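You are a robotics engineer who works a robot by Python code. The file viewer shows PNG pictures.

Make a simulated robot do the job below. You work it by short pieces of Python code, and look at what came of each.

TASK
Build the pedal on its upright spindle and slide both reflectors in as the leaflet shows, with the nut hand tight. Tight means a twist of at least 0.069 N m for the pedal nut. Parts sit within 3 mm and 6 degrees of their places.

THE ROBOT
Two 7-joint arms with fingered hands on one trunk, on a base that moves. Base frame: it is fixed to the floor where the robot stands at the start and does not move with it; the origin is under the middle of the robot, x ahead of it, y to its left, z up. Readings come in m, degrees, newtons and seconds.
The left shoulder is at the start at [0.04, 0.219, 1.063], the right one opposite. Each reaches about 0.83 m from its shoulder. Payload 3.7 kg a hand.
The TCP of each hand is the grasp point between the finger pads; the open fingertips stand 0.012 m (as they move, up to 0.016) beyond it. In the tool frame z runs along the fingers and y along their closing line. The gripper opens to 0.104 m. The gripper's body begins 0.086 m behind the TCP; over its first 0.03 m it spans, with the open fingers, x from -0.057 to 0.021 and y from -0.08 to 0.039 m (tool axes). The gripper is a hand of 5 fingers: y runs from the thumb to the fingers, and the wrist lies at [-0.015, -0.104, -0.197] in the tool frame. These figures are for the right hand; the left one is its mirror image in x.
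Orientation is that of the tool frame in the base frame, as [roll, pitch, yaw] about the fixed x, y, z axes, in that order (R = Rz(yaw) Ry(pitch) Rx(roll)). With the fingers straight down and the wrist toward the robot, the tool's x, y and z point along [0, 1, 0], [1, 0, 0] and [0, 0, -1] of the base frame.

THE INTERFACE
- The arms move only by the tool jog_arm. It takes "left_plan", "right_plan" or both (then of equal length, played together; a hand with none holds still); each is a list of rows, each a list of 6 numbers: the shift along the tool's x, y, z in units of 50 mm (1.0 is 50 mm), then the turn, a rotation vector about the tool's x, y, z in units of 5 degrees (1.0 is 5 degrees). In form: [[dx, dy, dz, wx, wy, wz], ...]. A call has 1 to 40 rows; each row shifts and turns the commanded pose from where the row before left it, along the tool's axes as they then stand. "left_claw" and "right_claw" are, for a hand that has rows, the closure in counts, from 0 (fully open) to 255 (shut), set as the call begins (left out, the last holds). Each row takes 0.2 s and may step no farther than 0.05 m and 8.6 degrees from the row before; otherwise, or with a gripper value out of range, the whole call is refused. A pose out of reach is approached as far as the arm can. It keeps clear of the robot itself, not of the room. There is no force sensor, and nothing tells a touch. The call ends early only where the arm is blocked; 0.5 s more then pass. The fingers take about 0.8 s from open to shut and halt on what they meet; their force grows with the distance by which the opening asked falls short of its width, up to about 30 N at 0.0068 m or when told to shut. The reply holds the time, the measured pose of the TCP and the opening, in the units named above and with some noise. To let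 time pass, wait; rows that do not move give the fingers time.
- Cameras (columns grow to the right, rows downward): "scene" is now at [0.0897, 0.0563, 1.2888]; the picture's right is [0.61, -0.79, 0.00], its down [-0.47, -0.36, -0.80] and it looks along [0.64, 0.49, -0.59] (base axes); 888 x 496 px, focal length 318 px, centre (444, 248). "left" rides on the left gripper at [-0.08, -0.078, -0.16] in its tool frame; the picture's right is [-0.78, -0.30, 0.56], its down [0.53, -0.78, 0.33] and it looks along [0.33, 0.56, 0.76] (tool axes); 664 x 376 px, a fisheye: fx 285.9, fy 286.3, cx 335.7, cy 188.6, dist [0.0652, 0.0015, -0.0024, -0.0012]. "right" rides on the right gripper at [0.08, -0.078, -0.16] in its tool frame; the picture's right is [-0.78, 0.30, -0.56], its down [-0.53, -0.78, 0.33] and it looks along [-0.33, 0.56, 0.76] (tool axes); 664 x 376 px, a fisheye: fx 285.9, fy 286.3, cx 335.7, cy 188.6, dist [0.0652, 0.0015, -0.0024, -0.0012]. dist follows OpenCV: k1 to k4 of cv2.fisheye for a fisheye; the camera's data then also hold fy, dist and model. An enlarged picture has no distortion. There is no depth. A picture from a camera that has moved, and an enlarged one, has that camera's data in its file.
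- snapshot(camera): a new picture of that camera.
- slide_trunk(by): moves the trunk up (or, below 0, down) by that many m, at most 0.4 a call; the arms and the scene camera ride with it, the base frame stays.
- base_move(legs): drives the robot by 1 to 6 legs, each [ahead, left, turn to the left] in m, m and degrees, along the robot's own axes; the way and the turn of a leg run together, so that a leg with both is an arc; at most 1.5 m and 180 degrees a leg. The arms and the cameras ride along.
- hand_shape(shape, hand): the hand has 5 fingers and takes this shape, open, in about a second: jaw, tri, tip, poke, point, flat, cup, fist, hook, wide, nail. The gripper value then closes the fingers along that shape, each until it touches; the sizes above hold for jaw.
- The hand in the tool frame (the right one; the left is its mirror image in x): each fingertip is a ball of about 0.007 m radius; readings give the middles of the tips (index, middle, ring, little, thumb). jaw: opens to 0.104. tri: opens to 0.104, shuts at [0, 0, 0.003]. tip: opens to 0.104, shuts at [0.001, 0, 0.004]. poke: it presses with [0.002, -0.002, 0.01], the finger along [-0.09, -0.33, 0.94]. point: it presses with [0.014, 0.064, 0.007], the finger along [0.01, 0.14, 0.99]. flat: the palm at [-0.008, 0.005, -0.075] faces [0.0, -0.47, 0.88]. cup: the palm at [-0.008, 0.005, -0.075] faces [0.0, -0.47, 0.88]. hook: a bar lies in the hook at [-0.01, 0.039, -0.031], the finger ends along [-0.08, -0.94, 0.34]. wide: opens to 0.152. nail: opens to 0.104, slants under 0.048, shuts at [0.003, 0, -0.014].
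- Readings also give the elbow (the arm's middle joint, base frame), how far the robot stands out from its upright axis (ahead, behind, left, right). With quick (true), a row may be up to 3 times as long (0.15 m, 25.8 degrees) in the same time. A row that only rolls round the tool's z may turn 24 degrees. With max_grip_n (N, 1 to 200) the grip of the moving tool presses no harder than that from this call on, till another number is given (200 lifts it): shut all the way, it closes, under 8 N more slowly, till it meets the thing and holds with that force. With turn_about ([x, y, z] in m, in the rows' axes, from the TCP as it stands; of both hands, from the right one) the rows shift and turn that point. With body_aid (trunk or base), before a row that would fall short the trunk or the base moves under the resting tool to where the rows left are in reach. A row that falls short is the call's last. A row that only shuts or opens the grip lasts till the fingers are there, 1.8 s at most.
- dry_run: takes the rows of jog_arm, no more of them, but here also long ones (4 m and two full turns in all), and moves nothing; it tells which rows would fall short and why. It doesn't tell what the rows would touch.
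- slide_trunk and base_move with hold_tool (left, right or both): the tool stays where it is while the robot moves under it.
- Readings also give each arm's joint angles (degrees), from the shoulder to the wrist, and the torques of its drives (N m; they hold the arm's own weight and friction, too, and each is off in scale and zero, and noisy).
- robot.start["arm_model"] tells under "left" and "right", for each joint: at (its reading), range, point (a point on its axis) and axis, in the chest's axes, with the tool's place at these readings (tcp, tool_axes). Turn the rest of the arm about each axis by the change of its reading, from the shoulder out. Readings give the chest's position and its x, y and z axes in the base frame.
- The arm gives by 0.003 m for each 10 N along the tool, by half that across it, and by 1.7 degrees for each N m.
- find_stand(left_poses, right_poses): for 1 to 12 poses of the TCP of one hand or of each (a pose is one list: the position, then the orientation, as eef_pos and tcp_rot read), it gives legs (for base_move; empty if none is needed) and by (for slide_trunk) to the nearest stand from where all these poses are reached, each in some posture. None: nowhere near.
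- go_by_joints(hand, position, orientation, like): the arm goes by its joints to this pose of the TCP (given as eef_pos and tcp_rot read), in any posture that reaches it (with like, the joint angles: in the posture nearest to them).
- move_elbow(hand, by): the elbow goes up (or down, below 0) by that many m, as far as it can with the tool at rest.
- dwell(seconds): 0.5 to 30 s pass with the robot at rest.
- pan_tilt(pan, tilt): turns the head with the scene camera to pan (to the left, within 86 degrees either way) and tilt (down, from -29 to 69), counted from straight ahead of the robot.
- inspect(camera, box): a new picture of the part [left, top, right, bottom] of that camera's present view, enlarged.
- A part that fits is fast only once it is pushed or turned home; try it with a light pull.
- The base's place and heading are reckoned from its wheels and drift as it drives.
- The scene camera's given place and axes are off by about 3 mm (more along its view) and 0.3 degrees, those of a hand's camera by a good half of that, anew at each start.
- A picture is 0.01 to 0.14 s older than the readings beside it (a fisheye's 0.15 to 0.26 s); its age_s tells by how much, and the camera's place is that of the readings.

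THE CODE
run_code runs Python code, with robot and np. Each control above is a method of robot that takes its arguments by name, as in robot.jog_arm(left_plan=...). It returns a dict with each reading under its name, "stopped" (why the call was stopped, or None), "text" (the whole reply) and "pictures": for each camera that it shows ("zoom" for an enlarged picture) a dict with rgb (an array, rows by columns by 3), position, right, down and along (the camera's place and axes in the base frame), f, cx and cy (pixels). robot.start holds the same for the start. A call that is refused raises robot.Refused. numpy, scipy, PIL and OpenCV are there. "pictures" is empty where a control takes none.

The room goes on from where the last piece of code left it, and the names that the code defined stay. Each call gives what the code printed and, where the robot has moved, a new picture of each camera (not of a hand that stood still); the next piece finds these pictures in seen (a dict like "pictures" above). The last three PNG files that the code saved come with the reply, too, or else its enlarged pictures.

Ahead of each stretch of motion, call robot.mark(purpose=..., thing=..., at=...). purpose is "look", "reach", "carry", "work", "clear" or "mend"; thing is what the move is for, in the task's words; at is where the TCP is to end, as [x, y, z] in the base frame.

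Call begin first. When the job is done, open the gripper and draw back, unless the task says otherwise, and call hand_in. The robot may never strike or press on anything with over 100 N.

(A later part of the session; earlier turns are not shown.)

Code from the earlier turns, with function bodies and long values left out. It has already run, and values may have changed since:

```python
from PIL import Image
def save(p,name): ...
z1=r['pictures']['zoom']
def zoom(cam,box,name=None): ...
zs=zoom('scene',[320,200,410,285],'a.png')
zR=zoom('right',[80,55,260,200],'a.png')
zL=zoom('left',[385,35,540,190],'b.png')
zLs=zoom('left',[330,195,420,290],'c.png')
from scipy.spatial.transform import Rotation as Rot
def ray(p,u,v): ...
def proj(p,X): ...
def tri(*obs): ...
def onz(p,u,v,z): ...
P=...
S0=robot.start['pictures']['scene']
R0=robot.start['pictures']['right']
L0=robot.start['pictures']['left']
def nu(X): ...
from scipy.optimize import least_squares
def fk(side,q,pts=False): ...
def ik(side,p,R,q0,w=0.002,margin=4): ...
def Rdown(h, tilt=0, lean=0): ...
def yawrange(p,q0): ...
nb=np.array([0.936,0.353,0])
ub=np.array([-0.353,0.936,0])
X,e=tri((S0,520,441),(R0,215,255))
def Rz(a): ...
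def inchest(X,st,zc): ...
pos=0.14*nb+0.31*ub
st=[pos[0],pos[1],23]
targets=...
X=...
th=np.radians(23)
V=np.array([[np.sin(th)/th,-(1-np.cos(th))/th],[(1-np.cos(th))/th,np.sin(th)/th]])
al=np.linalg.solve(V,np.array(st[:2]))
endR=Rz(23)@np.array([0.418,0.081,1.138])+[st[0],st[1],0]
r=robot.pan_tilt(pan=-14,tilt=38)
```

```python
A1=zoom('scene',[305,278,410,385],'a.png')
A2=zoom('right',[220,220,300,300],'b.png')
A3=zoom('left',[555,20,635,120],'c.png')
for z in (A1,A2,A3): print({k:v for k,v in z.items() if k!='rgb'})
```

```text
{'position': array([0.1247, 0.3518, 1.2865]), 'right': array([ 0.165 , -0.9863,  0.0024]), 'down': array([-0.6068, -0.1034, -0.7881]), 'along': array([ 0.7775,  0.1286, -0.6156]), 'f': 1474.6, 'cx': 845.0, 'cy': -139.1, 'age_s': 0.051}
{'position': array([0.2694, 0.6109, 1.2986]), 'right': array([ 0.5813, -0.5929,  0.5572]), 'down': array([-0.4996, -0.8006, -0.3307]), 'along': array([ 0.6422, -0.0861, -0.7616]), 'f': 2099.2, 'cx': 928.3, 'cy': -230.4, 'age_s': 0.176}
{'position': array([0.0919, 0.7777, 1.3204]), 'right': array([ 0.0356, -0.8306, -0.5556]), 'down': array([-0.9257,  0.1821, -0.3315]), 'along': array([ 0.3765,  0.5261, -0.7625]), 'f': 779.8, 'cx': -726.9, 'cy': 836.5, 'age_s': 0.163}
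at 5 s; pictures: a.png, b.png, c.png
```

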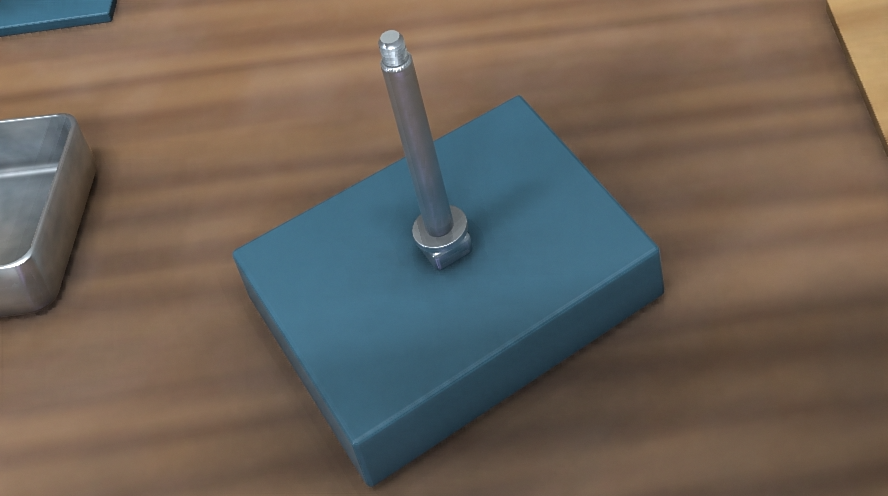

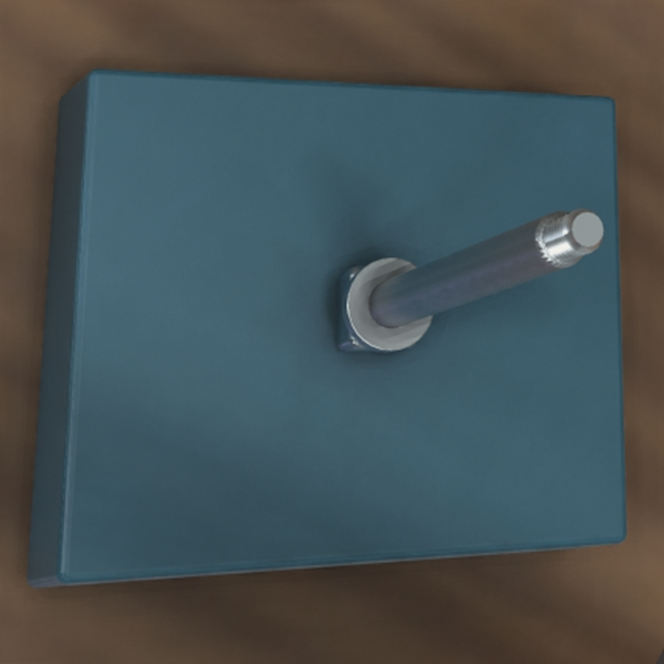

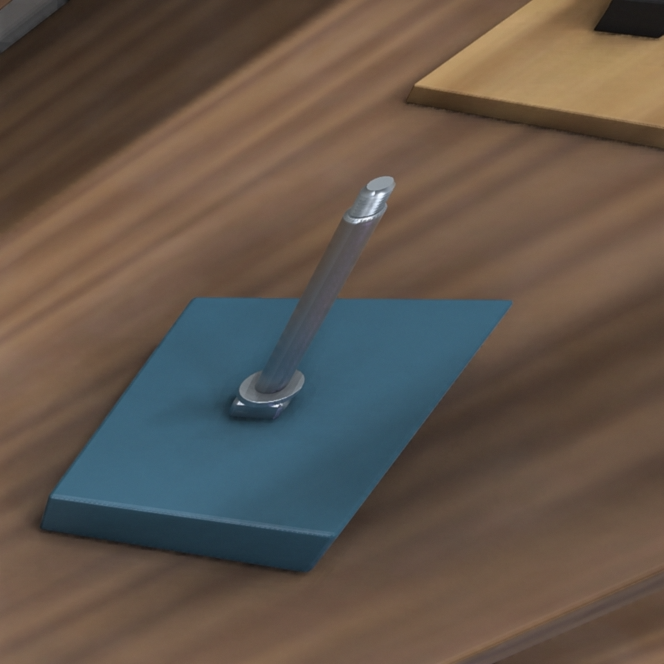

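```python
B1=zoom('scene',[435,240,615,352],'a.png')
B2=zoom('scene',[510,240,590,315],'b.png')
B3=zoom('right',[335,275,445,370],'c.png')
```

```text
at 5 s; pictures: a.png, b.png, c.png
```

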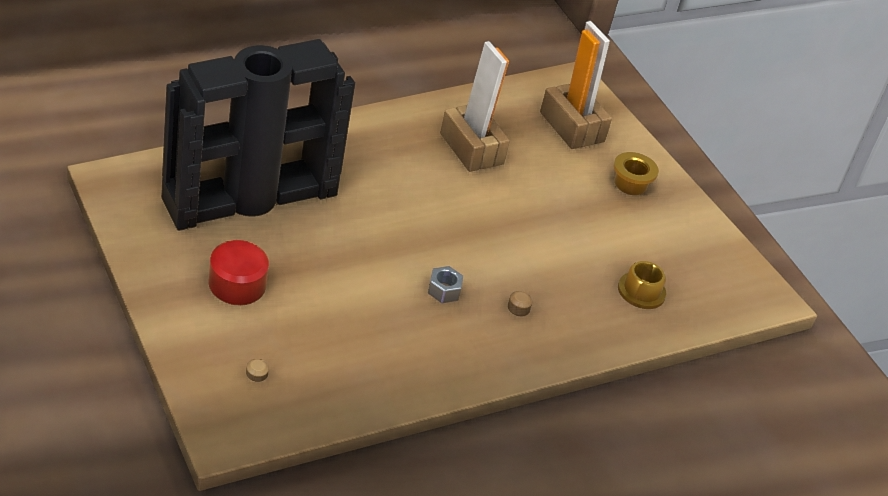

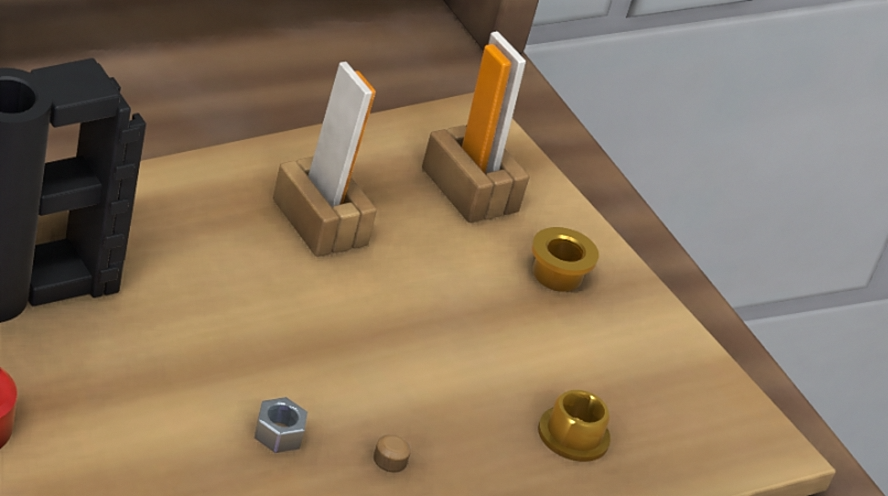

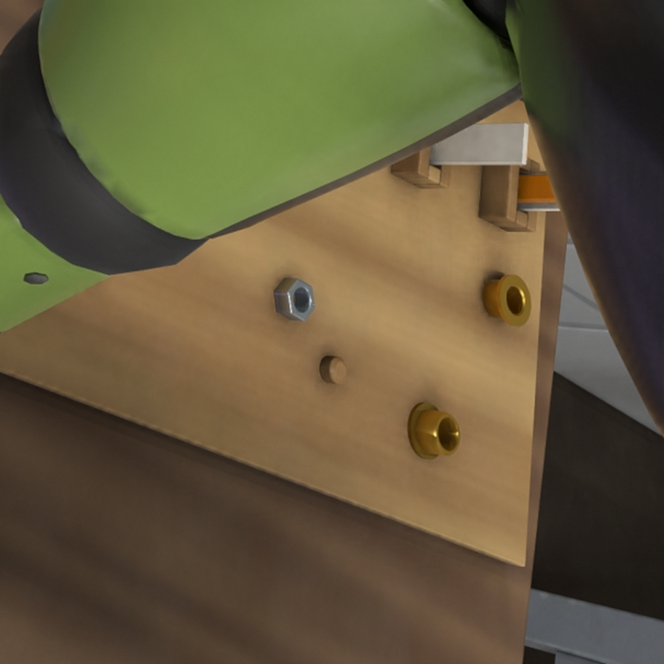

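```python
OBS=[]  # (cam, pic, stand, point, u, v, sigma_px)
camof={id(z1):'scene',id(zs):'scene',id(zR):'right',id(zL):'left',id(zLs):'left'}
def lite(p): return {k:v for k,v in p.items() if k!='rgb'}
for k,o in P.items():
    if k in('blkFRb',): continue
    for p,u,v in o: OBS.append((camof[id(p)],lite(p),0,k,u,v,2.0 if k.startswith('refl') else 1.2))
def add(cam,p,d,stand=1,s=1.2):
    for k,(u,v) in d.items(): OBS.append((cam,lite(p),stand,k,u,v,s))
add('scene',A1,{'sptop':(390,37),'spcollar':(440,227),'blkFL':(354,444),'blkFR':(658,248),'blkBR':(520,97),'blkBL':(234,254)})
add('right',A2,{'sptop':(587,230),'spcollar':(390,304),'blkFL':(91,72),'blkFR':(61,579),'blkBR':(624,541),'blkBL':(614,98)})
add('left',A3,{'sptop':(380,184),'spcollar':(271,386),'blkFL':(335,535),'blkFR':(512,301),'blkBR':(194,298),'blkBL':(51,496)})
add('scene',B1,{'matFL':(198,481),'matFR':(816,317),'matBL':(68,168),'bodytop':(262,63),'captop':(239,260),'nuttop':(447,277),'bushA_top':(648,271),'bushB_top':(636,166),'peg1':(257,368),'peg2':(520,299)})
add('scene',B2,{'nuttop':(283,412),'bushA_top':(584,406),'bushB_top':(566,247),'peg2':(393,447),'refl1top':(355,76),'refl2top':(508,47)})
add('right',B3,{'nuttop':(302,299),'bushA_top':(448,435),'bushB_top':(515,300),'peg2':(338,370),'matFR':(524,566)})
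CAL={c:np.zeros(6) for c in('scene','right','left')};PT={}
def corr(p,cam,cal=None,T=None):
    c=CAL[cam] if cal is None else cal
    M=np.stack([p['right'],p['down'],p['along']],1);U,_,Vt=np.linalg.svd(M);M=U@Vt
    pos=p['position']+M@c[:3];M=M@Rot.from_rotvec(c[3:]).as_matrix()
    if T is not None:
        Rr=Rz(np.degrees(T[2]));pos=Rr@pos+[T[0],T[1],0];M=Rr@M
    q=dict(p);q.update(position=pos,right=M[:,0],down=M[:,1],along=M[:,2]);return q
def BA(verbose=True):
    names=sorted({o[3] for o in OBS})
    X0=[PT[n] if n in PT else tri(*[(o[1],o[4],o[5]) for o in OBS if o[3]==n])[0] for n in names]
    cams=['scene','right','left']
    views={}
    for i,o in enumerate(OBS):
        key=(o[0],o[2],tuple(o[1]['position']),tuple(o[1]['along']));views.setdefault(key,[]).append(i)
    keys=list(views);nv=len(keys)
    def f(x,det=False):
        cal=x[:18].reshape(3,6);T=x[18:21];X=x[21:21+3*len(names)].reshape(-1,3);dv=x[21+3*len(names):].reshape(-1,6);res=np.zeros((len(OBS),2))
        for j,k in enumerate(keys):
            o=OBS[views[k][0]];q=corr(o[1],k[0],cal[cams.index(k[0])]+dv[j],T if k[1]==0 else None)
            M=np.stack([q['right'],q['down'],q['along']],1)
            for i in views[k]:
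                o=OBS[i];c=(X[names.index(o[3])]-q['position'])@M
                res[i]=(c[:2]/c[2]*o[1]['f']+[o[1]['cx']-o[4],o[1]['cy']-o[5]])/o[6]
        if det: return res
        sg=np.array([[.002,.002,.004,.004,.004,.004],[.0012,.0012,.0024,.0025,.0025,.0025],[.0012,.0012,.0024,.0025,.0025,.0025]])
        pri=[(cal/sg).ravel(),T/[.01,.01,.02],(dv/[.0002,.0002,.0002,.0005,.0005,.0005]).ravel()]
        g=lambda n:X[names.index(n)]
        pri.append(np.array([(g('matFL')[2]-g('matFR')[2]),(g('matFL')[2]-g('matBL')[2]),g('blkFL')[2]-g('blkFR')[2],g('blkFL')[2]-g('blkBR')[2],g('blkFL')[2]-g('blkBL')[2],*(g('sptop')-g('spcollar'))[:2]])/0.0002)
        return np.r_[res.ravel(),np.concatenate(pri)]
    x0=np.r_[np.concatenate([CAL[c] for c in cams]),np.zeros(3),np.ravel(X0),np.zeros(6*nv)]
    s=least_squares(f,x0,x_scale=0.001,loss='soft_l1',f_scale=2.,max_nfev=15)
    cov=np.linalg.inv(s.jac.T@s.jac);sd=np.sqrt(np.diag(cov))
    for i,c in enumerate(cams): CAL[c]=s.x[6*i:6*i+6]
    for i,n in enumerate(names): PT[n]=s.x[21+3*i:24+3*i]
    res=f(s.x,True)
    if verbose:
        for i,c in enumerate(cams): print(c,CAL[c][:3]*1000,np.degrees(CAL[c][3:]),'sd',sd[6*i:6*i+3]*1000)
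        print('T',s.x[18:21],'rms',np.sqrt((res**2).mean()))
        for i,n in enumerate(names): print(n,PT[n],(sd[21+3*i:24+3*i]*1000).round(1))
        for o,rr in zip(OBS,res):
            if np.abs(rr).max()>2.5: print('big',o[0],o[2],o[3],rr)
BA()
```

```text
scene [-2.4465 -3.7748 -1.2528] [0.0394 0.0295 0.2824] sd [1.5316 1.6071 1.4516]
right [ 0.6987  0.6444 -0.4957] [ 0.0714 -0.1621  0.0985] sd [1.034  1.0324 1.4737]
left [0.1039 2.4918 0.6174] [-0.0064  0.2906 -0.2022] sd [1.0646 1.3112 1.601 ]
T [-0.0002 -0.0043  0.0029] rms 63.48876103202616
blkBL [0.4104 0.622  0.8612] [1.8 1.3 2.8]
blkBR [0.4954 0.5429 0.8622] [3.6 2.  3.6]
blkFL [0.352  0.5493 0.8549] [1.5 1.1 2.8]
blkFR [0.4397 0.4756 0.8548] [2.  1.1 2.8]
bodytop [0.5963 0.3567 0.9121] [2.4 1.3 2.6]
bushA_top [0.5656 0.1869 0.8451] [2.2 1.7 2.9]
bushB_top [0.6337 0.1821 0.8437] [2.5 1.8 2.9]
captop [0.5424 0.3579 0.8471] [2.2 1.3 2.9]
matBL [0.6035 0.4425 0.8315] [2.5 1.3 2.9]
matFL [0.4434 0.3645 0.8315] [1.7 1.2 2.9]
matFR [0.5652 0.1153 0.8314] [2.3 2.  2.9]
nuttop [0.553 0.27  0.841] [2.2 1.4 2.8]
peg1 [0.496  0.3465 0.8362] [2.  1.2 2.9]
peg2 [0.5481 0.2394 0.8381] [2.2 1.5 2.8]
refl1top [0.6473 0.2531 0.8921] [3.  1.6 2.9]
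refl2top [0.6714 0.2051 0.8907] [3.1 1.8 3. ]
spcollar [0.4286 0.5501 0.8685] [1.7 1.  2.6]
sptop [0.4286 0.5501 0.9625] [1.7 1.  2.3]
big scene 0 blkFL [1.3547 5.9312]
big left 0 blkFL [6.9113 0.3943]
big scene 0 blkFR [-4.5131  1.3991]
big left 0 blkFR [2.4159 5.9985]
big scene 0 blkBR [-8.316   1.3275]
big left 0 blkBR [12.4614  5.8731]
big scene 0 blkBL [-9.0765 -0.4926]
big left 0 blkBL [-0.376   8.6586]
big scene 1 blkFL [3.6894 2.9934]
big scene 1 blkFR [-2.2069  4.7789]
big scene 1 blkBR [3.0793 4.7317]
big scene 1 blkBL [-3.9938  0.8324]
big right 1 sptop [6.7057 2.2106]
big right 1 spcollar [7.5838 2.4864]
big right 1 blkFL [-13.7778 431.015 ]
big right 1 blkFR [468.5575 -26.6294]
big right 1 blkBR [  -0.2977 -331.5943]
big right 1 blkBL [-428.4476   -2.6717]
big left 1 sptop [-3.3825  2.4017]
big left 1 spcollar [-4.6664  1.824 ]
big left 1 blkFL [-0.8556  2.63  ]
big left 1 blkFR [-6.8897  8.0241]
big left 1 blkBR [22.8077 -3.0909]
big left 1 blkBL [ 7.7182 -1.6556]
at 5 s; pictures: none, as the robot has not moved
```

```python
mp={'blkFL':'blkBL','blkFR':'blkFL','blkBR':'blkFR','blkBL':'blkBR'}
OBS=[(o[:3]+(mp[o[3]],)+o[4:]) if (o[0]=='right' and o[2]==1 and o[3] in mp) else o for o in OBS]
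CAL={c:np.zeros(6) for c in CAL};PT.clear()
BA()
```

```text
scene [ 0.7909 -2.6541 -2.7091] [ 0.0175 -0.0549  0.1338] sd [1.2503 1.3863 1.2477]
right [0.7357 0.4144 2.4072] [ 0.045  -0.0683  0.1129] sd [0.9427 0.9317 1.4358]
left [0.0825 1.9747 0.3164] [-0.0218 -0.0207  0.0386] sd [1.0172 1.0668 1.5341]
T [ 0.0016 -0.0119  0.0091] rms 0.5999350855987179
blkBL [0.4182 0.6255 0.848 ] [1.6 1.  2.5]
blkBR [0.5092 0.5489 0.8479] [1.9 1.  2.5]
blkFL [0.3548 0.5505 0.848 ] [1.3 0.8 2.5]
blkFR [0.4452 0.4735 0.848 ] [1.6 0.9 2.5]
bodytop [0.6    0.3532 0.9085] [2.2 1.2 2.4]
bushA_top [0.5702 0.1818 0.8404] [2.  1.5 2.6]
bushB_top [0.6383 0.1774 0.8397] [2.3 1.6 2.6]
captop [0.5459 0.3543 0.8426] [2.  1.1 2.6]
matBL [0.6072 0.44   0.8268] [2.2 1.2 2.6]
matFL [0.446  0.3604 0.8267] [1.6 1.1 2.6]
matFR [0.5699 0.1095 0.8267] [2.  1.7 2.6]
nuttop [0.5573 0.2658 0.8361] [2.  1.3 2.6]
peg1 [0.4994 0.3427 0.831 ] [1.8 1.1 2.6]
peg2 [0.5525 0.2347 0.8331] [1.9 1.3 2.6]
refl1top [0.6508 0.2492 0.8893] [2.7 1.4 2.7]
refl2top [0.6749 0.2011 0.8883] [2.8 1.6 2.7]
spcollar [0.432  0.5497 0.8613] [1.6 0.9 2.5]
sptop [0.432  0.5496 0.9567] [1.6 0.9 2.1]
at 5 s; pictures: none, as the robot has not moved
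```

```python
def size(p,cam,X,px):
    q=corr(p,cam);return px/p['f']*((X-q['position'])@q['along'])*1000
print('spindle',size(A1,'scene',PT['sptop'],30),'thread',size(A1,'scene',PT['sptop'],25),'collar',size(A1,'scene',PT['spcollar'],54))
print('bushB flange',size(B2,'scene',PT['bushB_top'],66),'bore',size(B2,'scene',PT['bushB_top'],37),'A sleeve',size(B2,'scene',PT['bushA_top'],49),'nut',size(B2,'scene',PT['nuttop'],50),'cap',size(B1,'scene',PT['captop'],59),'hub',size(B1,'scene',PT['bodytop'],56),'bore',size(B1,'scene',PT['bodytop'],34))
last=r
def chest(r=None):
    r=r or last
    return np.array(r['chest position']),np.array(r['chest axes']).T
def ikb(X,R,q0,dz=0,side='right',**k):
    c,A=chest();return ik(side,A.T@(np.array(X)-c-[0,0,dz]),A.T@R,np.array(q0,float),**k)
def fkb(q,dz=0,side='right'):
    c,A=chest();p,R,PP=fk(side,q,True);return A@p+c+[0,0,dz],A@R,PP@A.T+c+[0,0,dz]
for dz in (0,0.1,0.16):
    print('dz',dz)
    q=np.array([85,15,-65,95,90,-75,-30.])
    for h in range(173,-80,-30):
        q,e1,e2=ikb(PT['sptop'],Rdown(h),q,dz);print(h,q.round(0),round(e1,1),round(e2,1),fkb(q,dz)[2][3])
```

```text
spindle 9.566195519172743 thread 7.9718295993106185 collar 19.367623842704987
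bushB flange 20.530388679262924 bore 11.50946032019285 A sleeve 14.010513035618478 nut 14.381325298507596 cap 25.282517898100995 hub 24.05108735563405 bore 14.602445894492101
dz 0
173 [  91.   -2.  -67.   48.  114. -111.  -89.] 0.0 0.0 [0.4256 0.2927 1.0733]
143 [ 87.  10. -65.  68. 110. -93. -58.] 0.0 0.0 [0.4504 0.2333 1.0532]
113 [ 85.  18. -66.  86.  98. -78. -23.] 0.0 0.0 [0.4603 0.1876 1.0463]
83 [ 86.  21. -68.  99.  79. -75.  16.] 0.0 0.0 [0.4624 0.1713 1.0495]
53 [ 88.  18. -71. 105.  63. -87.  53.] 0.0 0.0 [0.4603 0.1906 1.0604]
23 [  91.   10.  -74.  102.   56. -105.   83.] 0.0 0.0 [0.45   0.2344 1.0735]
-7 [ 102.    2.  -86.   92.   69. -111.  114.] 0.0 0.0 [0.4274 0.2728 1.1317]
-37 [ 113.   -8. -101.   76.   91. -111.  137.] 0.0 0.0 [0.3867 0.3121 1.1813]
-67 [ 120.  -18. -119.   56.  118. -111.  151.] 0.0 0.0 [0.3402 0.3525 1.2001]
dz 0.1
173 [  78.   -1.  -66.   51.  103. -106.  -93.] 0.0 0.0 [0.4242 0.2852 1.1068]
143 [ 73.  10. -62.  71.  99. -90. -62.] 0.0 0.0 [0.4406 0.2277 1.0791]
113 [ 68.  17. -61.  88.  84. -77. -27.] 0.0 0.0 [0.4435 0.1851 1.0589]
83 [ 65.  19. -60. 101.  62. -78.  11.] 0.0 0.0 [0.4382 0.1733 1.0411]
53 [ 63.  15. -61. 107.  41. -91.  44.] 0.0 0.0 [0.4295 0.1961 1.0291]
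23 [  63.    6.  -63.  105.   27. -110.   70.] 0.0 0.0 [0.4146 0.2418 1.0248]
-7 [  86.    2.  -88.   94.   53. -111.  115.] 0.0 0.0 [0.4341 0.2747 1.1421]
-37 [  97.   -7. -100.   78.   77. -111.  142.] 0.0 0.0 [0.4081 0.3184 1.1971]
-67 [ 102.  -15. -111.   59.  100. -111.  160.] 0.0 0.0 [0.3768 0.3533 1.2172]
dz 0.16
173 [  73.   -1.  -69.   49.  100. -102.  -98.] 0.0 0.0 [0.4178 0.2842 1.1395]
143 [ 68.  10. -65.  69.  96. -85. -66.] 0.0 0.0 [0.4324 0.2234 1.1111]
113 [ 62.  18. -63.  87.  80. -73. -31.] 0.0 0.0 [0.4318 0.1787 1.0881]
83 [ 57.  19. -60. 100.  55. -73.   7.] 0.0 0.0 [0.4197 0.1657 1.0624]
53 [ 53.  14. -60. 106.  32. -87.  40.] 0.0 0.0 [0.4031 0.1872 1.041 ]
23 [  51.    5.  -62.  103.   15. -105.   65.] 0.0 0.0 [0.383  0.2319 1.0308]
-7 [  74.    2.  -86.   93.   41. -111.  113.] 0.0 0.0 [0.4241 0.2711 1.1387]
-37 [  87.   -7.  -99.   77.   67. -111.  142.] 0.0 0.0 [0.4089 0.3193 1.2011]
-67 [  91.  -15. -107.   58.   89. -111.  161.] 0.0 0.0 [0.3821 0.3546 1.2224]
at 5 s; pictures: none, as the robot has not moved
```

```python
qn=np.array(last['right_joint angles'])
Xp=np.array([0.53,0.18,0.99]);hA=70
qt,e1,e2=ikb(Xp,Rdown(hA),[75,60,-70,110,75,-60,20]);print(qt,e1,e2)
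def boardgap(X):
    n=(X@nb)+0.004;z=X[2]
    if z<0.99: return np.hypot(max(0.75-n,0),0.99-z)
    return (0.75+max(z-1.02,0)*0.52-n)*0.88
HP=np.array([[0,0.06,0.01],[0,-0.06,0.01],[-0.058,0.06,0],[-0.058,0,-0.1],[0.1,-0.09,-0.17],[-0.015,-0.104,-0.197]])
p0=fkb(qn)[0]
for s in np.linspace(0,1,11):
    p,R,PP=fkb(qn+(qt-qn)*s);H=HP@R.T+p
    d=(Xp-p0)/np.linalg.norm(Xp-p0);dev=np.linalg.norm((p-p0)-d*((p-p0)@d))
    print(round(s,1),p,'dev',dev.round(3),'board',min(boardgap(x) for x in H).round(3),'zmin',H[:,2].min().round(3),'elbow',PP[3])
```

```text
[ 83.147   81.915  -58.1188 108.6935 108.7346 -78.6738 -17.1263] 0.005293026875908195 0.0025159869518995757
0.0 [0.3747 0.5648 1.1398] dev 0.0 board 0.17 zmin 1.13 elbow [0.3843 0.2495 1.2435]
0.1 [0.3201 0.5823 1.1419] dev 0.045 board 0.198 zmin 1.097 elbow [0.4107 0.213  1.2239]
0.2 [0.281  0.5853 1.2015] dev 0.089 board 0.266 zmin 1.125 elbow [0.4305 0.1745 1.2011]
0.3 [0.2945 0.5703 1.2943] dev 0.152 board 0.293 zmin 1.213 elbow [0.4429 0.1344 1.1765]
0.4 [0.3711 0.5357 1.3766] dev 0.232 board 0.223 zmin 1.289 elbow [0.4476 0.0936 1.1517]
0.5 [0.4898 0.4834 1.4076] dev 0.302 board 0.169 zmin 1.269 elbow [0.4445 0.0529 1.1278]
0.6 [0.6089 0.4196 1.3691] dev 0.334 board 0.151 zmin 1.189 elbow [0.4337 0.013  1.1064]
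0.7 [0.6855 0.3525 1.2726] dev 0.312 board 0.09 zmin 1.132 elbow [ 0.4158 -0.0251  1.0886]
0.8 [0.6942 0.2891 1.1522] dev 0.238 board 0.036 zmin 1.111 elbow [ 0.3914 -0.0605  1.0754]
0.9 [0.635  0.2324 1.048 ] dev 0.128 board 0.03 zmin 1.027 elbow [ 0.3615 -0.0924  1.0676]
1.0 [0.53 0.18 0.99] dev 0.0 board 0.103 zmin 0.98 elbow [ 0.3274 -0.1197  1.0658]
at 5 s; pictures: none, as the robot has not moved
```

```python
def eul(R): return Rot.from_matrix(R).as_euler('xyz',degrees=True).round(2).tolist()
Xp=np.array([0.44,0.17,1.04])
qt,e1,e2=ikb(Xp,Rdown(hA),[75,70,-65,115,85,-65,0]);print(qt,e1,e2,Xp@nb)
for s in np.linspace(0,1,11):
    p,R,PP=fkb(qn+(qt-qn)*s);H=HP@R.T+p
    d=(Xp-p0)/np.linalg.norm(Xp-p0);dev=np.linalg.norm((p-p0)-d*((p-p0)@d))
    print(round(s,1),p,'dev',dev.round(3),'board',min(boardgap(x) for x in H).round(3))
robot.mark(purpose='reach',thing='lower bushing',at=[0.570,0.182,0.838])
last=robot.hand_shape(shape='tip',hand='right');print(last['right_fingertips'],last['right_gripper_width'])
try:
    last=robot.go_by_joints(hand='right',position=Xp.tolist(),orientation=eul(Rdown(hA)),like=qt.round(1).tolist());print(last['text'])
except robot.Refused as e: print('refused',e)
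```

```text
[ 89.3405  89.291  -50.5905 121.8554 117.3447 -85.3573  -6.1936] 0.004356505207502577 0.0007504783810293214 0.47185000000000005
0.0 [0.3747 0.5648 1.1398] dev 0.0 board 0.17
0.1 [0.3118 0.5789 1.1494] dev 0.06 board 0.208
0.2 [0.2639 0.5736 1.2187] dev 0.129 board 0.292
0.3 [0.2687 0.547  1.3206] dev 0.206 board 0.324
0.4 [0.3358 0.5022 1.4095] dev 0.279 board 0.265
0.5 [0.443  0.4463 1.4455] dev 0.331 board 0.224
0.6 [0.5493 0.3875 1.4122] dev 0.345 board 0.22
0.7 [0.6143 0.3315 1.3216] dev 0.313 board 0.17
0.8 [0.6142 0.2791 1.206 ] dev 0.237 board 0.135
0.9 [0.5492 0.2268 1.1027] dev 0.128 board 0.129
1.0 [0.44 0.17 1.04] dev 0.0 board 0.177
[[0.0002, 0.0584, 0.0017], [-0.0087, -0.0036, -0.0427], [-0.0247, -0.0064, -0.0521], [-0.036, -0.0085, -0.0551], [0.0003, -0.0585, 0.0012]] 0.0979
clock: 11.5
left_eef_pos: [0.1306, 0.8812, 1.1603]
left_tcp_rot: [179.9, 0.0, 113.5]
left_gripper_width: 0.1037
left_shape: jaw
left_fingertips: [[-0.0064, 0.0576, 0.0032], [0.0106, 0.0587, 0.0039], [0.0282, 0.0606, -0.0001], [0.0431, 0.0568, -0.0181], [0.0003, -0.0592, 0.0015]]
left_joint angles: [33.8, 115.0, 4.5, 97.4, 114.9, -87.7, 8.6]
left_joint torques: [2.56, 9.94, 5.6, -2.17, -0.12, 0.67, -0.15]
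left_elbow: [-0.1953, 0.7817, 1.1826]
right_eef_pos: [0.4409, 0.1704, 1.0409]
right_tcp_rot: [180.0, 0.1, 159.8]
right_gripper_width: 0.0979
right_shape: tip
right_fingertips: [[0.0002, 0.0584, 0.0017], [-0.009, -0.005, -0.0474], [-0.0248, -0.0075, -0.0546], [-0.0361, -0.009, -0.061], [-0.0002, -0.0597, 0.0023]]
right_joint angles: [94.1, 88.9, -55.0, 121.4, 117.2, -85.8, -6.1]
right_joint torques: [5.12, -2.72, 4.98, -2.62, 0.09, 0.59, 0.0]
right_elbow: [0.2929, -0.1417, 1.0729]
trunk travel left (down, up): [-0.3, 0.171]
robot x, y, heading: [0.0179, 0.3276, 23.5]
stands out: [0.396, 0.4, 0.574, 0.601]
chest position: [0.0209, 0.3267, 1.0598]
chest axes: [[0.9175, 0.3978, 0.0006], [-0.3978, 0.9175, -0.0002], [-0.0006, -0.0001, 1.0]]
head pan, tilt: [-13.9, 38.0]
at 12 s; pictures: scene, right
```

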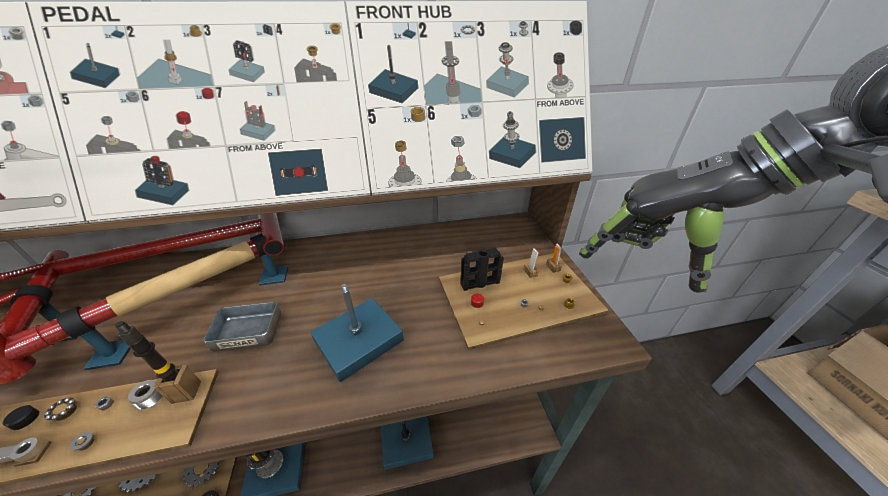

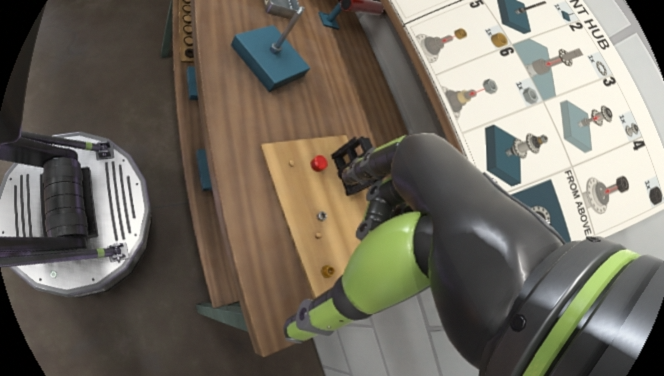

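```python
zoom('scene',[30,0,370,215],'a.png')
C1=zoom('right',[255,135,395,300],'b.png')
C2=zoom('right',[225,0,315,95],'c.png')
```

```text
at 14 s; pictures: a.png, b.png, c.png
```

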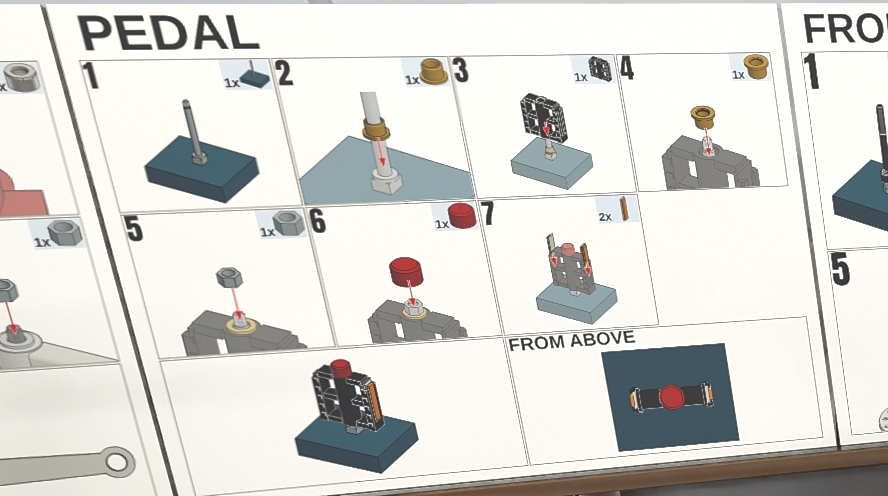

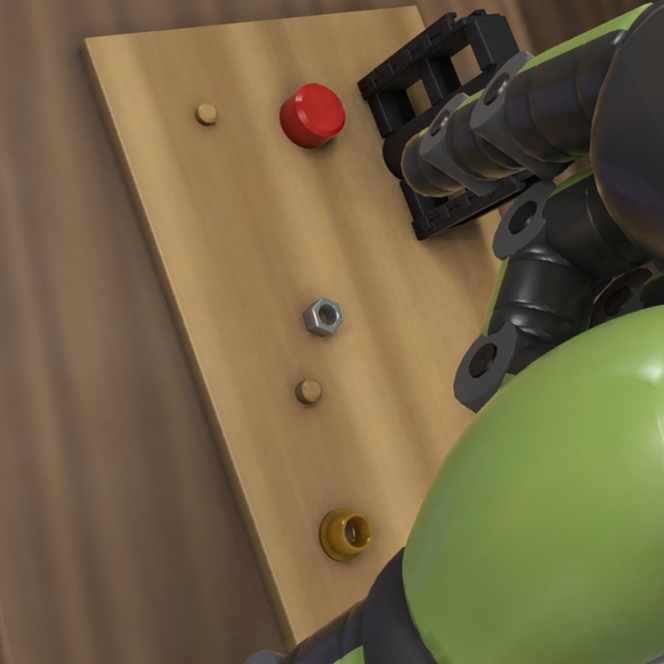

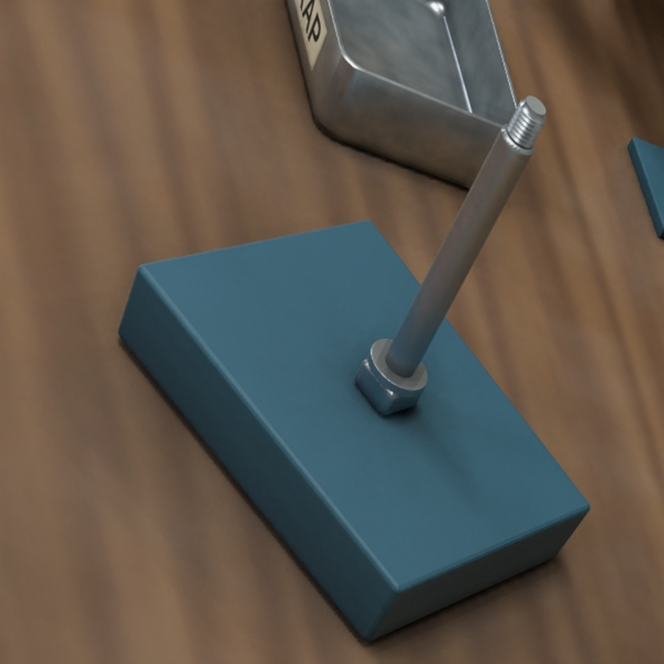

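```python
add('right',C1,{'matFL':(86,39),'matBL':(415,7),'peg1':(207,113),'captop':(319,110),'nuttop':(327,315),'peg2':(311,391),'bushA_top':(354,532)})
add('right',C2,{'sptop':(535,106),'spcollar':(399,365),'blkFL':(140,267),'blkFR':(398,589),'blkBR':(589,508),'blkBL':(368,222)})
BA()
from scipy.spatial.transform import Slerp
def pose(r=None,side='right'):
    r=r or last
    return np.array(r[side+'_eef_pos'],float),Rot.from_euler('xyz',r[side+'_tcp_rot'],degrees=True).as_matrix()
def rows_from(p,R,poses):
    rows=[]
    for p2,R2 in poses:
        rows.append(np.r_[R.T@(p2-p)/0.05,np.degrees(Rot.from_matrix(R.T@R2).as_rotvec())/5].round(5).tolist());p,R=p2,R2
    return rows
def path(p,R,wps,v=0.035,w=7.0,blend=0.04,nmin=1):
    # polyline with rounded corners, eased at both ends; v m/row, w deg/row
    Ps=[p]+[np.array(x[0],float) for x in wps];Rs=[R]+[x[1] for x in wps]
    L=[max(np.linalg.norm(Ps[i+1]-Ps[i])/v,np.degrees(Rot.from_matrix(Rs[i].T@Rs[i+1]).magnitude())/w,1e-6) for i in range(len(wps))]
    S=np.r_[0,np.cumsum(L)];sl=Slerp(S,Rot.from_matrix(np.array(Rs)));Ps=np.array(Ps)
    lin=lambda s:np.array([np.interp(s,S,Ps[:,k]) for k in range(3)])
    def at(s):
        for i in range(1,len(S)-1):
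            b=min(blend/v,L[i-1]/2,L[i]/2)
            if abs(s-S[i])<b:
                t=(s-S[i]+b)/(2*b);return (1-t)**2*lin(S[i]-b)+2*t*(1-t)*Ps[i]+t*t*lin(S[i]+b)
        return lin(s)
    n=max(int(np.ceil(S[-1]+ (1.0 if S[-1]>2 else 0))),nmin)
    wt=np.ones(n)
    if n>=3: wt[0]=wt[-1]=0.5
    ss=np.minimum(np.cumsum(wt)/wt.sum()*S[-1],S[-1])
    return [(at(s),sl([s]).as_matrix()[0]) for s in ss]
def show(r,side='right'):
    print('t',r['clock'],'stop',r['stopped'],'pos',r[side+'_eef_pos'],'rot',r[side+'_tcp_rot'],'w',r[side+'_gripper_width'],'q',r[side+'_joint angles'],'tips',r[side+'_fingertips'][0],r[side+'_fingertips'][4],'chest',r['chest position'])
def go(wps,claw=None,dry=False,v=0.035,w=7.0,blend=0.04,nmin=1,start=None,**k):
    global last
    p,R=start or pose();rows=rows_from(p,R,path(p,R,wps,v,w,blend,nmin))
    if dry: 
        print(robot.dry_run(right_plan=rows)['text']);return
    if claw is not None: k['right_claw']=int(claw)
    last=robot.jog_arm(right_plan=rows,**k);show(last);print('err mm',(pose()[0]-wps[-1][0])*1000,'deg',np.degrees(Rot.from_matrix(pose()[1].T@wps[-1][1]).as_rotvec()))
    return last
G=np.array([0.0005,0,0.0035])
RA=Rdown(70,25)
gA=PT['bushA_top']-[0,0,0.0035]
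hov=gA-RA@G+[0,0,0.035]
go([(hov+[-0.02,0,0.04],RA),(hov,RA)],dry=True)
sp=PT['sptop']
go([(hov,RA),(hov+[0,0,0.12],RA),(sp+[0,0,0.03],RA),(sp-[0,0,0.085],RA)],dry=True,v=0.05)
```

```text
scene [ 0.1613 -2.8084 -3.0682] [ 0.0167 -0.1267  0.1596] sd [1.1075 1.3636 1.117 ]
right [ 0.1373 -0.2087  2.7455] [ 0.024  -0.1735  0.0026] sd [0.8435 0.6788 1.1266]
left [-0.1781  2.688  -0.0649] [-0.0775 -0.0366 -0.0273] sd [0.9053 1.069  1.2485]
T [ 0.0018 -0.0109  0.0084] rms 0.6258575591880554
blkBL [0.417  0.6263 0.8492] [0.6 0.6 1.4]
blkBR [0.5079 0.55   0.8491] [0.6 0.6 1.4]
blkFL [0.3539 0.5514 0.8492] [0.6 0.6 1.4]
blkFR [0.4442 0.4748 0.8492] [0.5 0.6 1.4]
bodytop [0.5994 0.3547 0.9088] [1.  0.6 1.6]
bushA_top [0.5699 0.1832 0.8403] [0.6 0.6 1.5]
bushB_top [0.6379 0.1791 0.8397] [0.8 0.6 1.6]
captop [0.5453 0.3558 0.8428] [0.8 0.6 1.6]
matBL [0.6067 0.4416 0.827 ] [0.8 0.7 1.5]
matFL [0.4458 0.3621 0.827 ] [0.6 0.7 1.5]
matFR [0.5695 0.1113 0.827 ] [0.7 0.6 1.5]
nuttop [0.5567 0.2673 0.8363] [0.6 0.5 1.5]
peg1 [0.4988 0.3442 0.8315] [0.7 0.6 1.6]
peg2 [0.5522 0.2362 0.8331] [0.6 0.5 1.5]
refl1top [0.6501 0.2508 0.8896] [1.7 0.6 2. ]
refl2top [0.6743 0.2027 0.8885] [1.7 0.7 2. ]
spcollar [0.4309 0.5507 0.8627] [0.6 0.6 1.4]
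sptop [0.4309 0.5506 0.9578] [0.6 0.6 1.3]
every row is in reach
right fingertips at the last pose, as now bent (base frame): [[0.589, 0.238, 0.872], [0.596, 0.169, 0.912], [0.611, 0.161, 0.913], [0.623, 0.154, 0.913], [0.549, 0.127, 0.872]]
every row is in reach
right fingertips at the last pose, as now bent (base frame): [[0.447, 0.605, 0.87], [0.454, 0.537, 0.911], [0.469, 0.528, 0.911], [0.481, 0.522, 0.912], [0.407, 0.494, 0.87]]
at 17 s; pictures: scene
```

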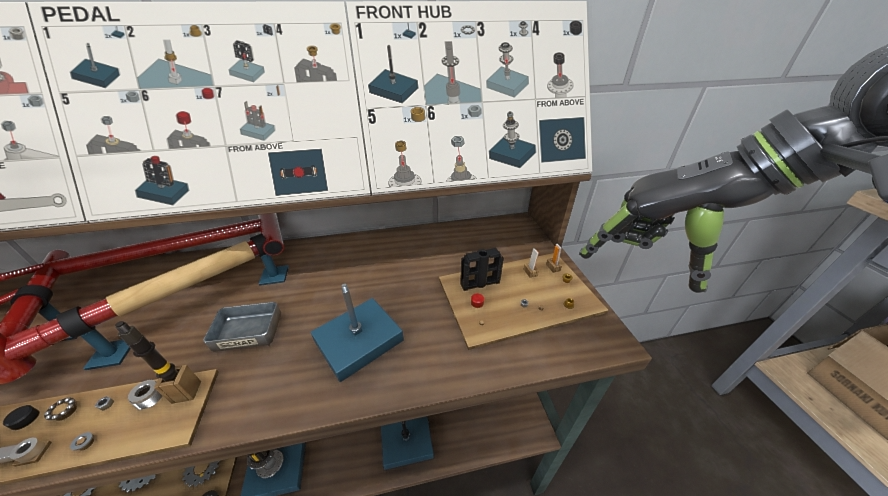

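```python
from PIL import ImageDraw
def overlay(z,cam,pts,name,lines=None,sc=1):
    q=corr(z,cam);im=Image.fromarray(z['rgb'])
    if sc!=1: im=im.resize((im.width*sc,im.height*sc),Image.LANCZOS)
    d=ImageDraw.Draw(im)
    for k,X in pts.items():
        u,v=(proj(q,X)+0.5)*sc-0.5;d.line([u-4,v,u+4,v],fill=(0,255,255));d.line([u,v-4,u,v+4],fill=(0,255,255));d.text((u+5,v+2),str(k),fill=(255,255,0))
    for L in lines or []:
        uv=(proj(q,np.array(L))+0.5)*sc-0.5;d.line([tuple(x) for x in uv],fill=(0,255,0))
    im.save(name)
def circ(c,r,R=np.eye(3),n=40): return [np.array(c)+R@np.array([r*np.cos(a),r*np.sin(a),0]) for a in np.linspace(0,2*np.pi,n+1)]
H1=zoom('scene',[565,150,765,300]);p,R=pose()
overlay(H1,'scene',{i:p+R@np.array(t) for i,t in enumerate(last['right_fingertips'])},'a.png',lines=[[p+R@np.array([x,-0.07,z]),p+R@np.array([x,0.07,z])] for x in (0,) for z in (0,-0.025,-0.05,-0.075)])
```

```text
at 19 s; pictures: a.png
```

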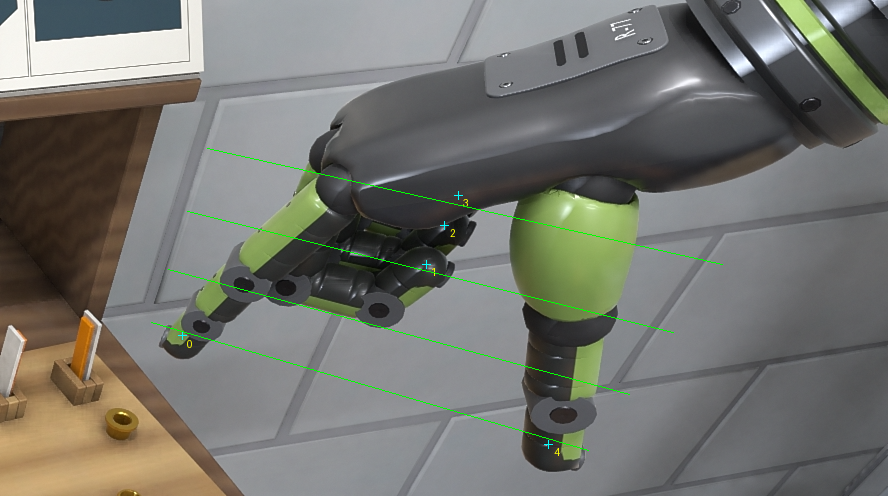

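```python
RA=Rdown(32,25)
hov=gA-RA@G+[0,0,0.03]
robot.mark(purpose='reach',thing='lower bushing',at=(gA-RA@G).round(4).tolist())
go([(hov+[-0.01,0,0.045],RA),(hov,RA)],claw=170)
def zoomat(cam,X,half=None,name=None,pic=None):
    # enlarged picture round the point X
    p=pic or robot.snapshot(camera=cam)['pictures'][cam]
    u,v=proj(corr(p,cam),X);H,W=p['rgb'].shape[:2]
    if cam=='scene': hw=half or 42; box=[u-hw*1.79,v-hw,u+hw*1.79,v+hw]
    else: hw=half or 50; box=[u-hw,v-hw,u+hw,v+hw]
    box=[int(max(0,box[0])),int(max(0,box[1])),int(min(W,box[2])),int(min(H,box[3]))]
    return zoom(cam,box,name)
D1=zoomat('right',PT['bushA_top']+[0,0,0.01],55)
overlay(D1,'right',{},'a.png',lines=[circ(PT['bushA_top'],0.007),circ(PT['bushA_top']-[0,0,0.011],0.01025)])
save(D1,'b.png')
```

```text
t 21.3 stop None pos [0.5704, 0.1825, 0.8681] rot [180.0, -24.9, 122.2] w 0.0338 q [70.3, 87.3, -73.3, 105.7, 106.9, -47.2, 10.4] tips [0.0006, 0.0231, 0.0042] [0.0, -0.0245, 0.003] chest [0.0213, 0.3267, 1.0598]
err mm [-0.483   0.9167 -1.6264] deg [-0.0844  0.1     0.1813]
at 21 s; pictures: scene, right, a.png, b.png
```

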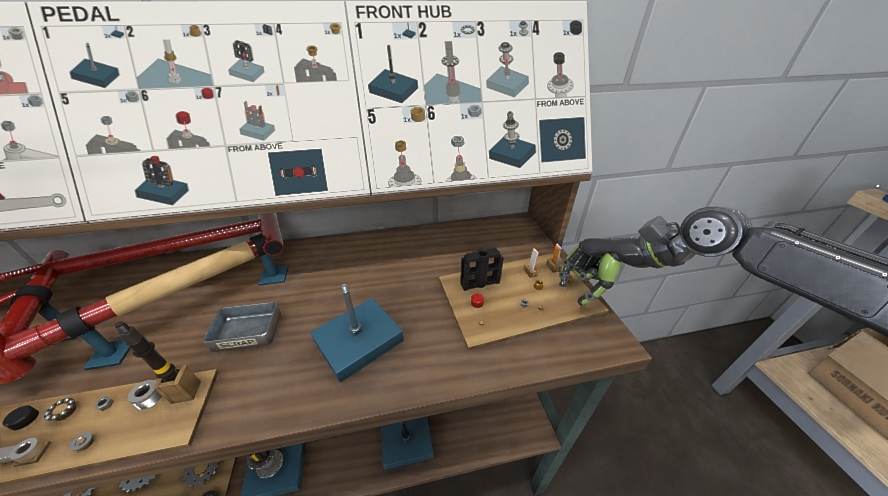

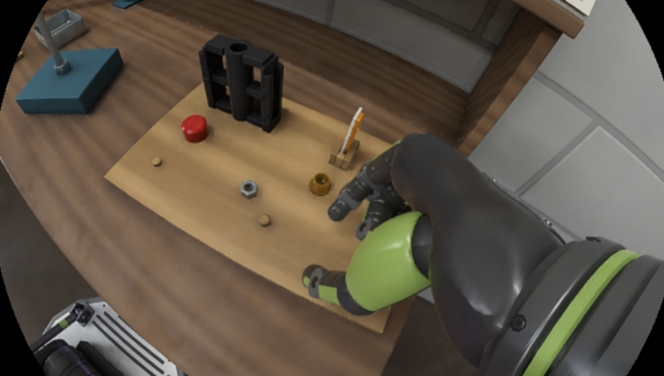

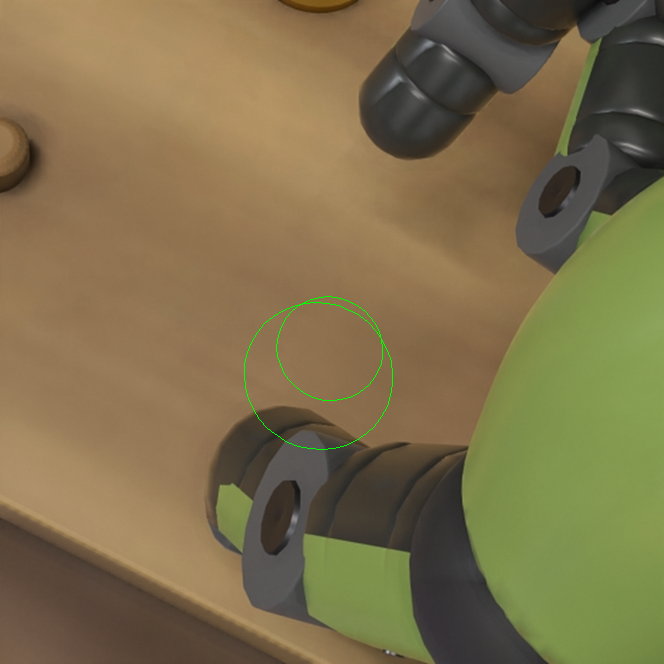

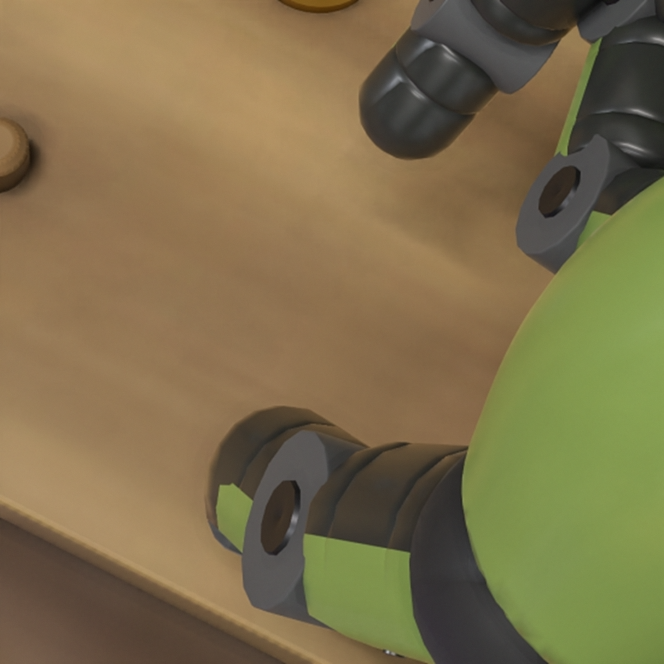

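```python
D2=zoom('right',[275,135,375,235],'a.png')
D3=zoom('scene',[500,240,620,320],'b.png')
D4=zoom('right',[95,25,300,235],'c.png')
p0=np.array([0.4409,0.1704,1.0409])
for pp,RR in path(p0,Rdown(70),[(hov+[-0.01,0,0.045],RA),(hov,RA)]): print(pp)
```

```text
[0.4499 0.1712 1.0314]
[0.468  0.1729 1.0124]
[0.486  0.1746 0.9934]
[0.5041 0.1763 0.9744]
[0.5221 0.178  0.9555]
[0.5402 0.1797 0.9365]
[0.5571 0.1812 0.916 ]
[0.5672 0.1816 0.8863]
[0.5709 0.1816 0.8697]
at 21 s; pictures: a.png, b.png, c.png
```

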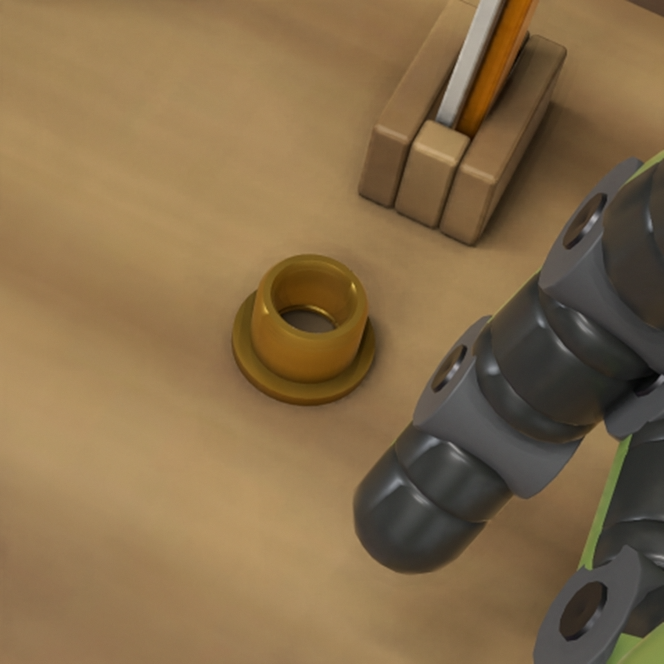

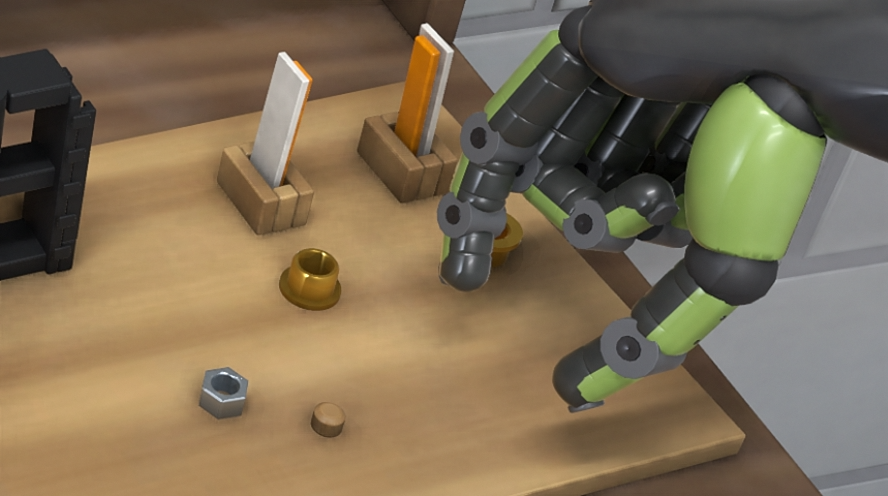

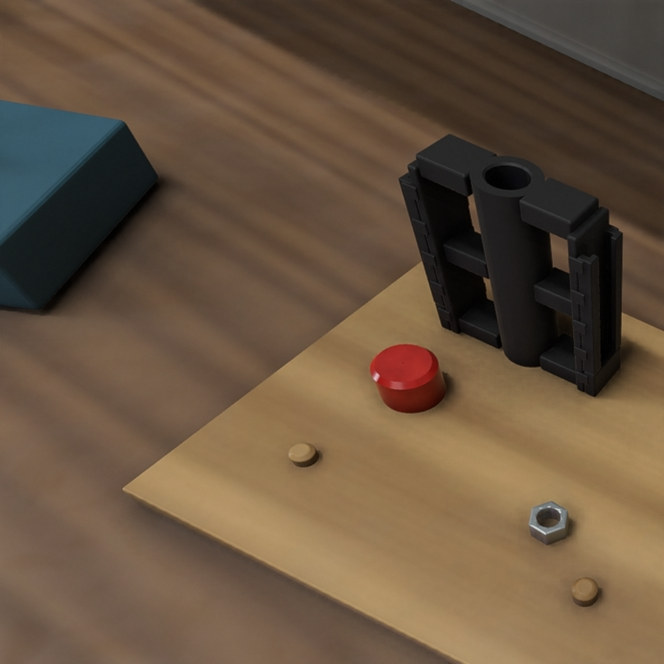

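```python
add('right',D2,{'bushA2':(312,294),'h1a':(374,126),'h1b':(496,180)})
add('scene',D3,{'bushA2':(315,264),'nuttop':(225,382),'peg2':(328,414),'refl1top':(294,66),'refl2top':(438,37),'h1a':(255,207),'h1b':(313,193)})
add('right',D4,{'matFL':(123,489),'bodytop':(507,176),'captop':(405,362),'nuttop':(548,517),'peg1':(302,452),'peg2':(585,589),'blkBR':(123,121)})
BA()
```

```text
scene [ 0.3974 -2.6829 -2.8483] [ 0.0449 -0.108   0.1179] sd [1.0714 1.1974 1.0777]
right [-0.1371  0.0973  3.1482] [ 0.0209 -0.1043 -0.0073] sd [0.6182 0.5676 1.0219]
left [ 0.1694  2.4475 -0.0907] [-0.0478 -0.0178 -0.0323] sd [0.8835 0.929  1.0936]
T [ 0.002  -0.0109  0.0086] rms 0.6605427547409786
blkBL [0.4174 0.6256 0.8492] [0.6 0.5 0.9]
blkBR [0.5082 0.5494 0.8492] [0.6 0.5 0.9]
blkFL [0.3543 0.5508 0.8493] [0.5 0.5 0.9]
blkFR [0.4445 0.4742 0.8493] [0.5 0.5 0.9]
bodytop [0.5998 0.3543 0.9089] [0.6 0.6 1. ]
bushA2 [0.6118 0.237  0.8395] [0.7 0.5 1.1]
bushA_top [0.5698 0.1829 0.841 ] [0.6 0.5 1. ]
bushB_top [0.6378 0.1787 0.8405] [0.8 0.6 1.1]
captop [0.5459 0.3554 0.8431] [0.6 0.6 1. ]
h1a [0.6377 0.2549 0.8389] [0.7 0.6 1.1]
h1b [0.6439 0.2362 0.8426] [0.8 0.6 1.1]
matBL [0.6065 0.4407 0.8279] [0.7 0.7 0.9]
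matFL [0.4457 0.3613 0.8279] [0.5 0.6 0.9]
matFR [0.5694 0.111  0.8279] [0.6 0.6 0.9]
nuttop [0.5568 0.2669 0.8369] [0.5 0.5 0.9]
peg1 [0.4988 0.3435 0.832 ] [0.5 0.6 0.9]
peg2 [0.5524 0.2357 0.8334] [0.5 0.5 1. ]
refl1top [0.6497 0.2503 0.8903] [1.6 0.6 1.6]
refl2top [0.6737 0.2023 0.8897] [1.7 0.7 1.6]
spcollar [0.4312 0.5501 0.8628] [0.5 0.5 0.9]
sptop [0.4312 0.5501 0.9578] [0.5 0.5 0.9]
big right 1 captop [-0.8735  2.5453]
at 21 s; pictures: none, as the robot has not moved
```

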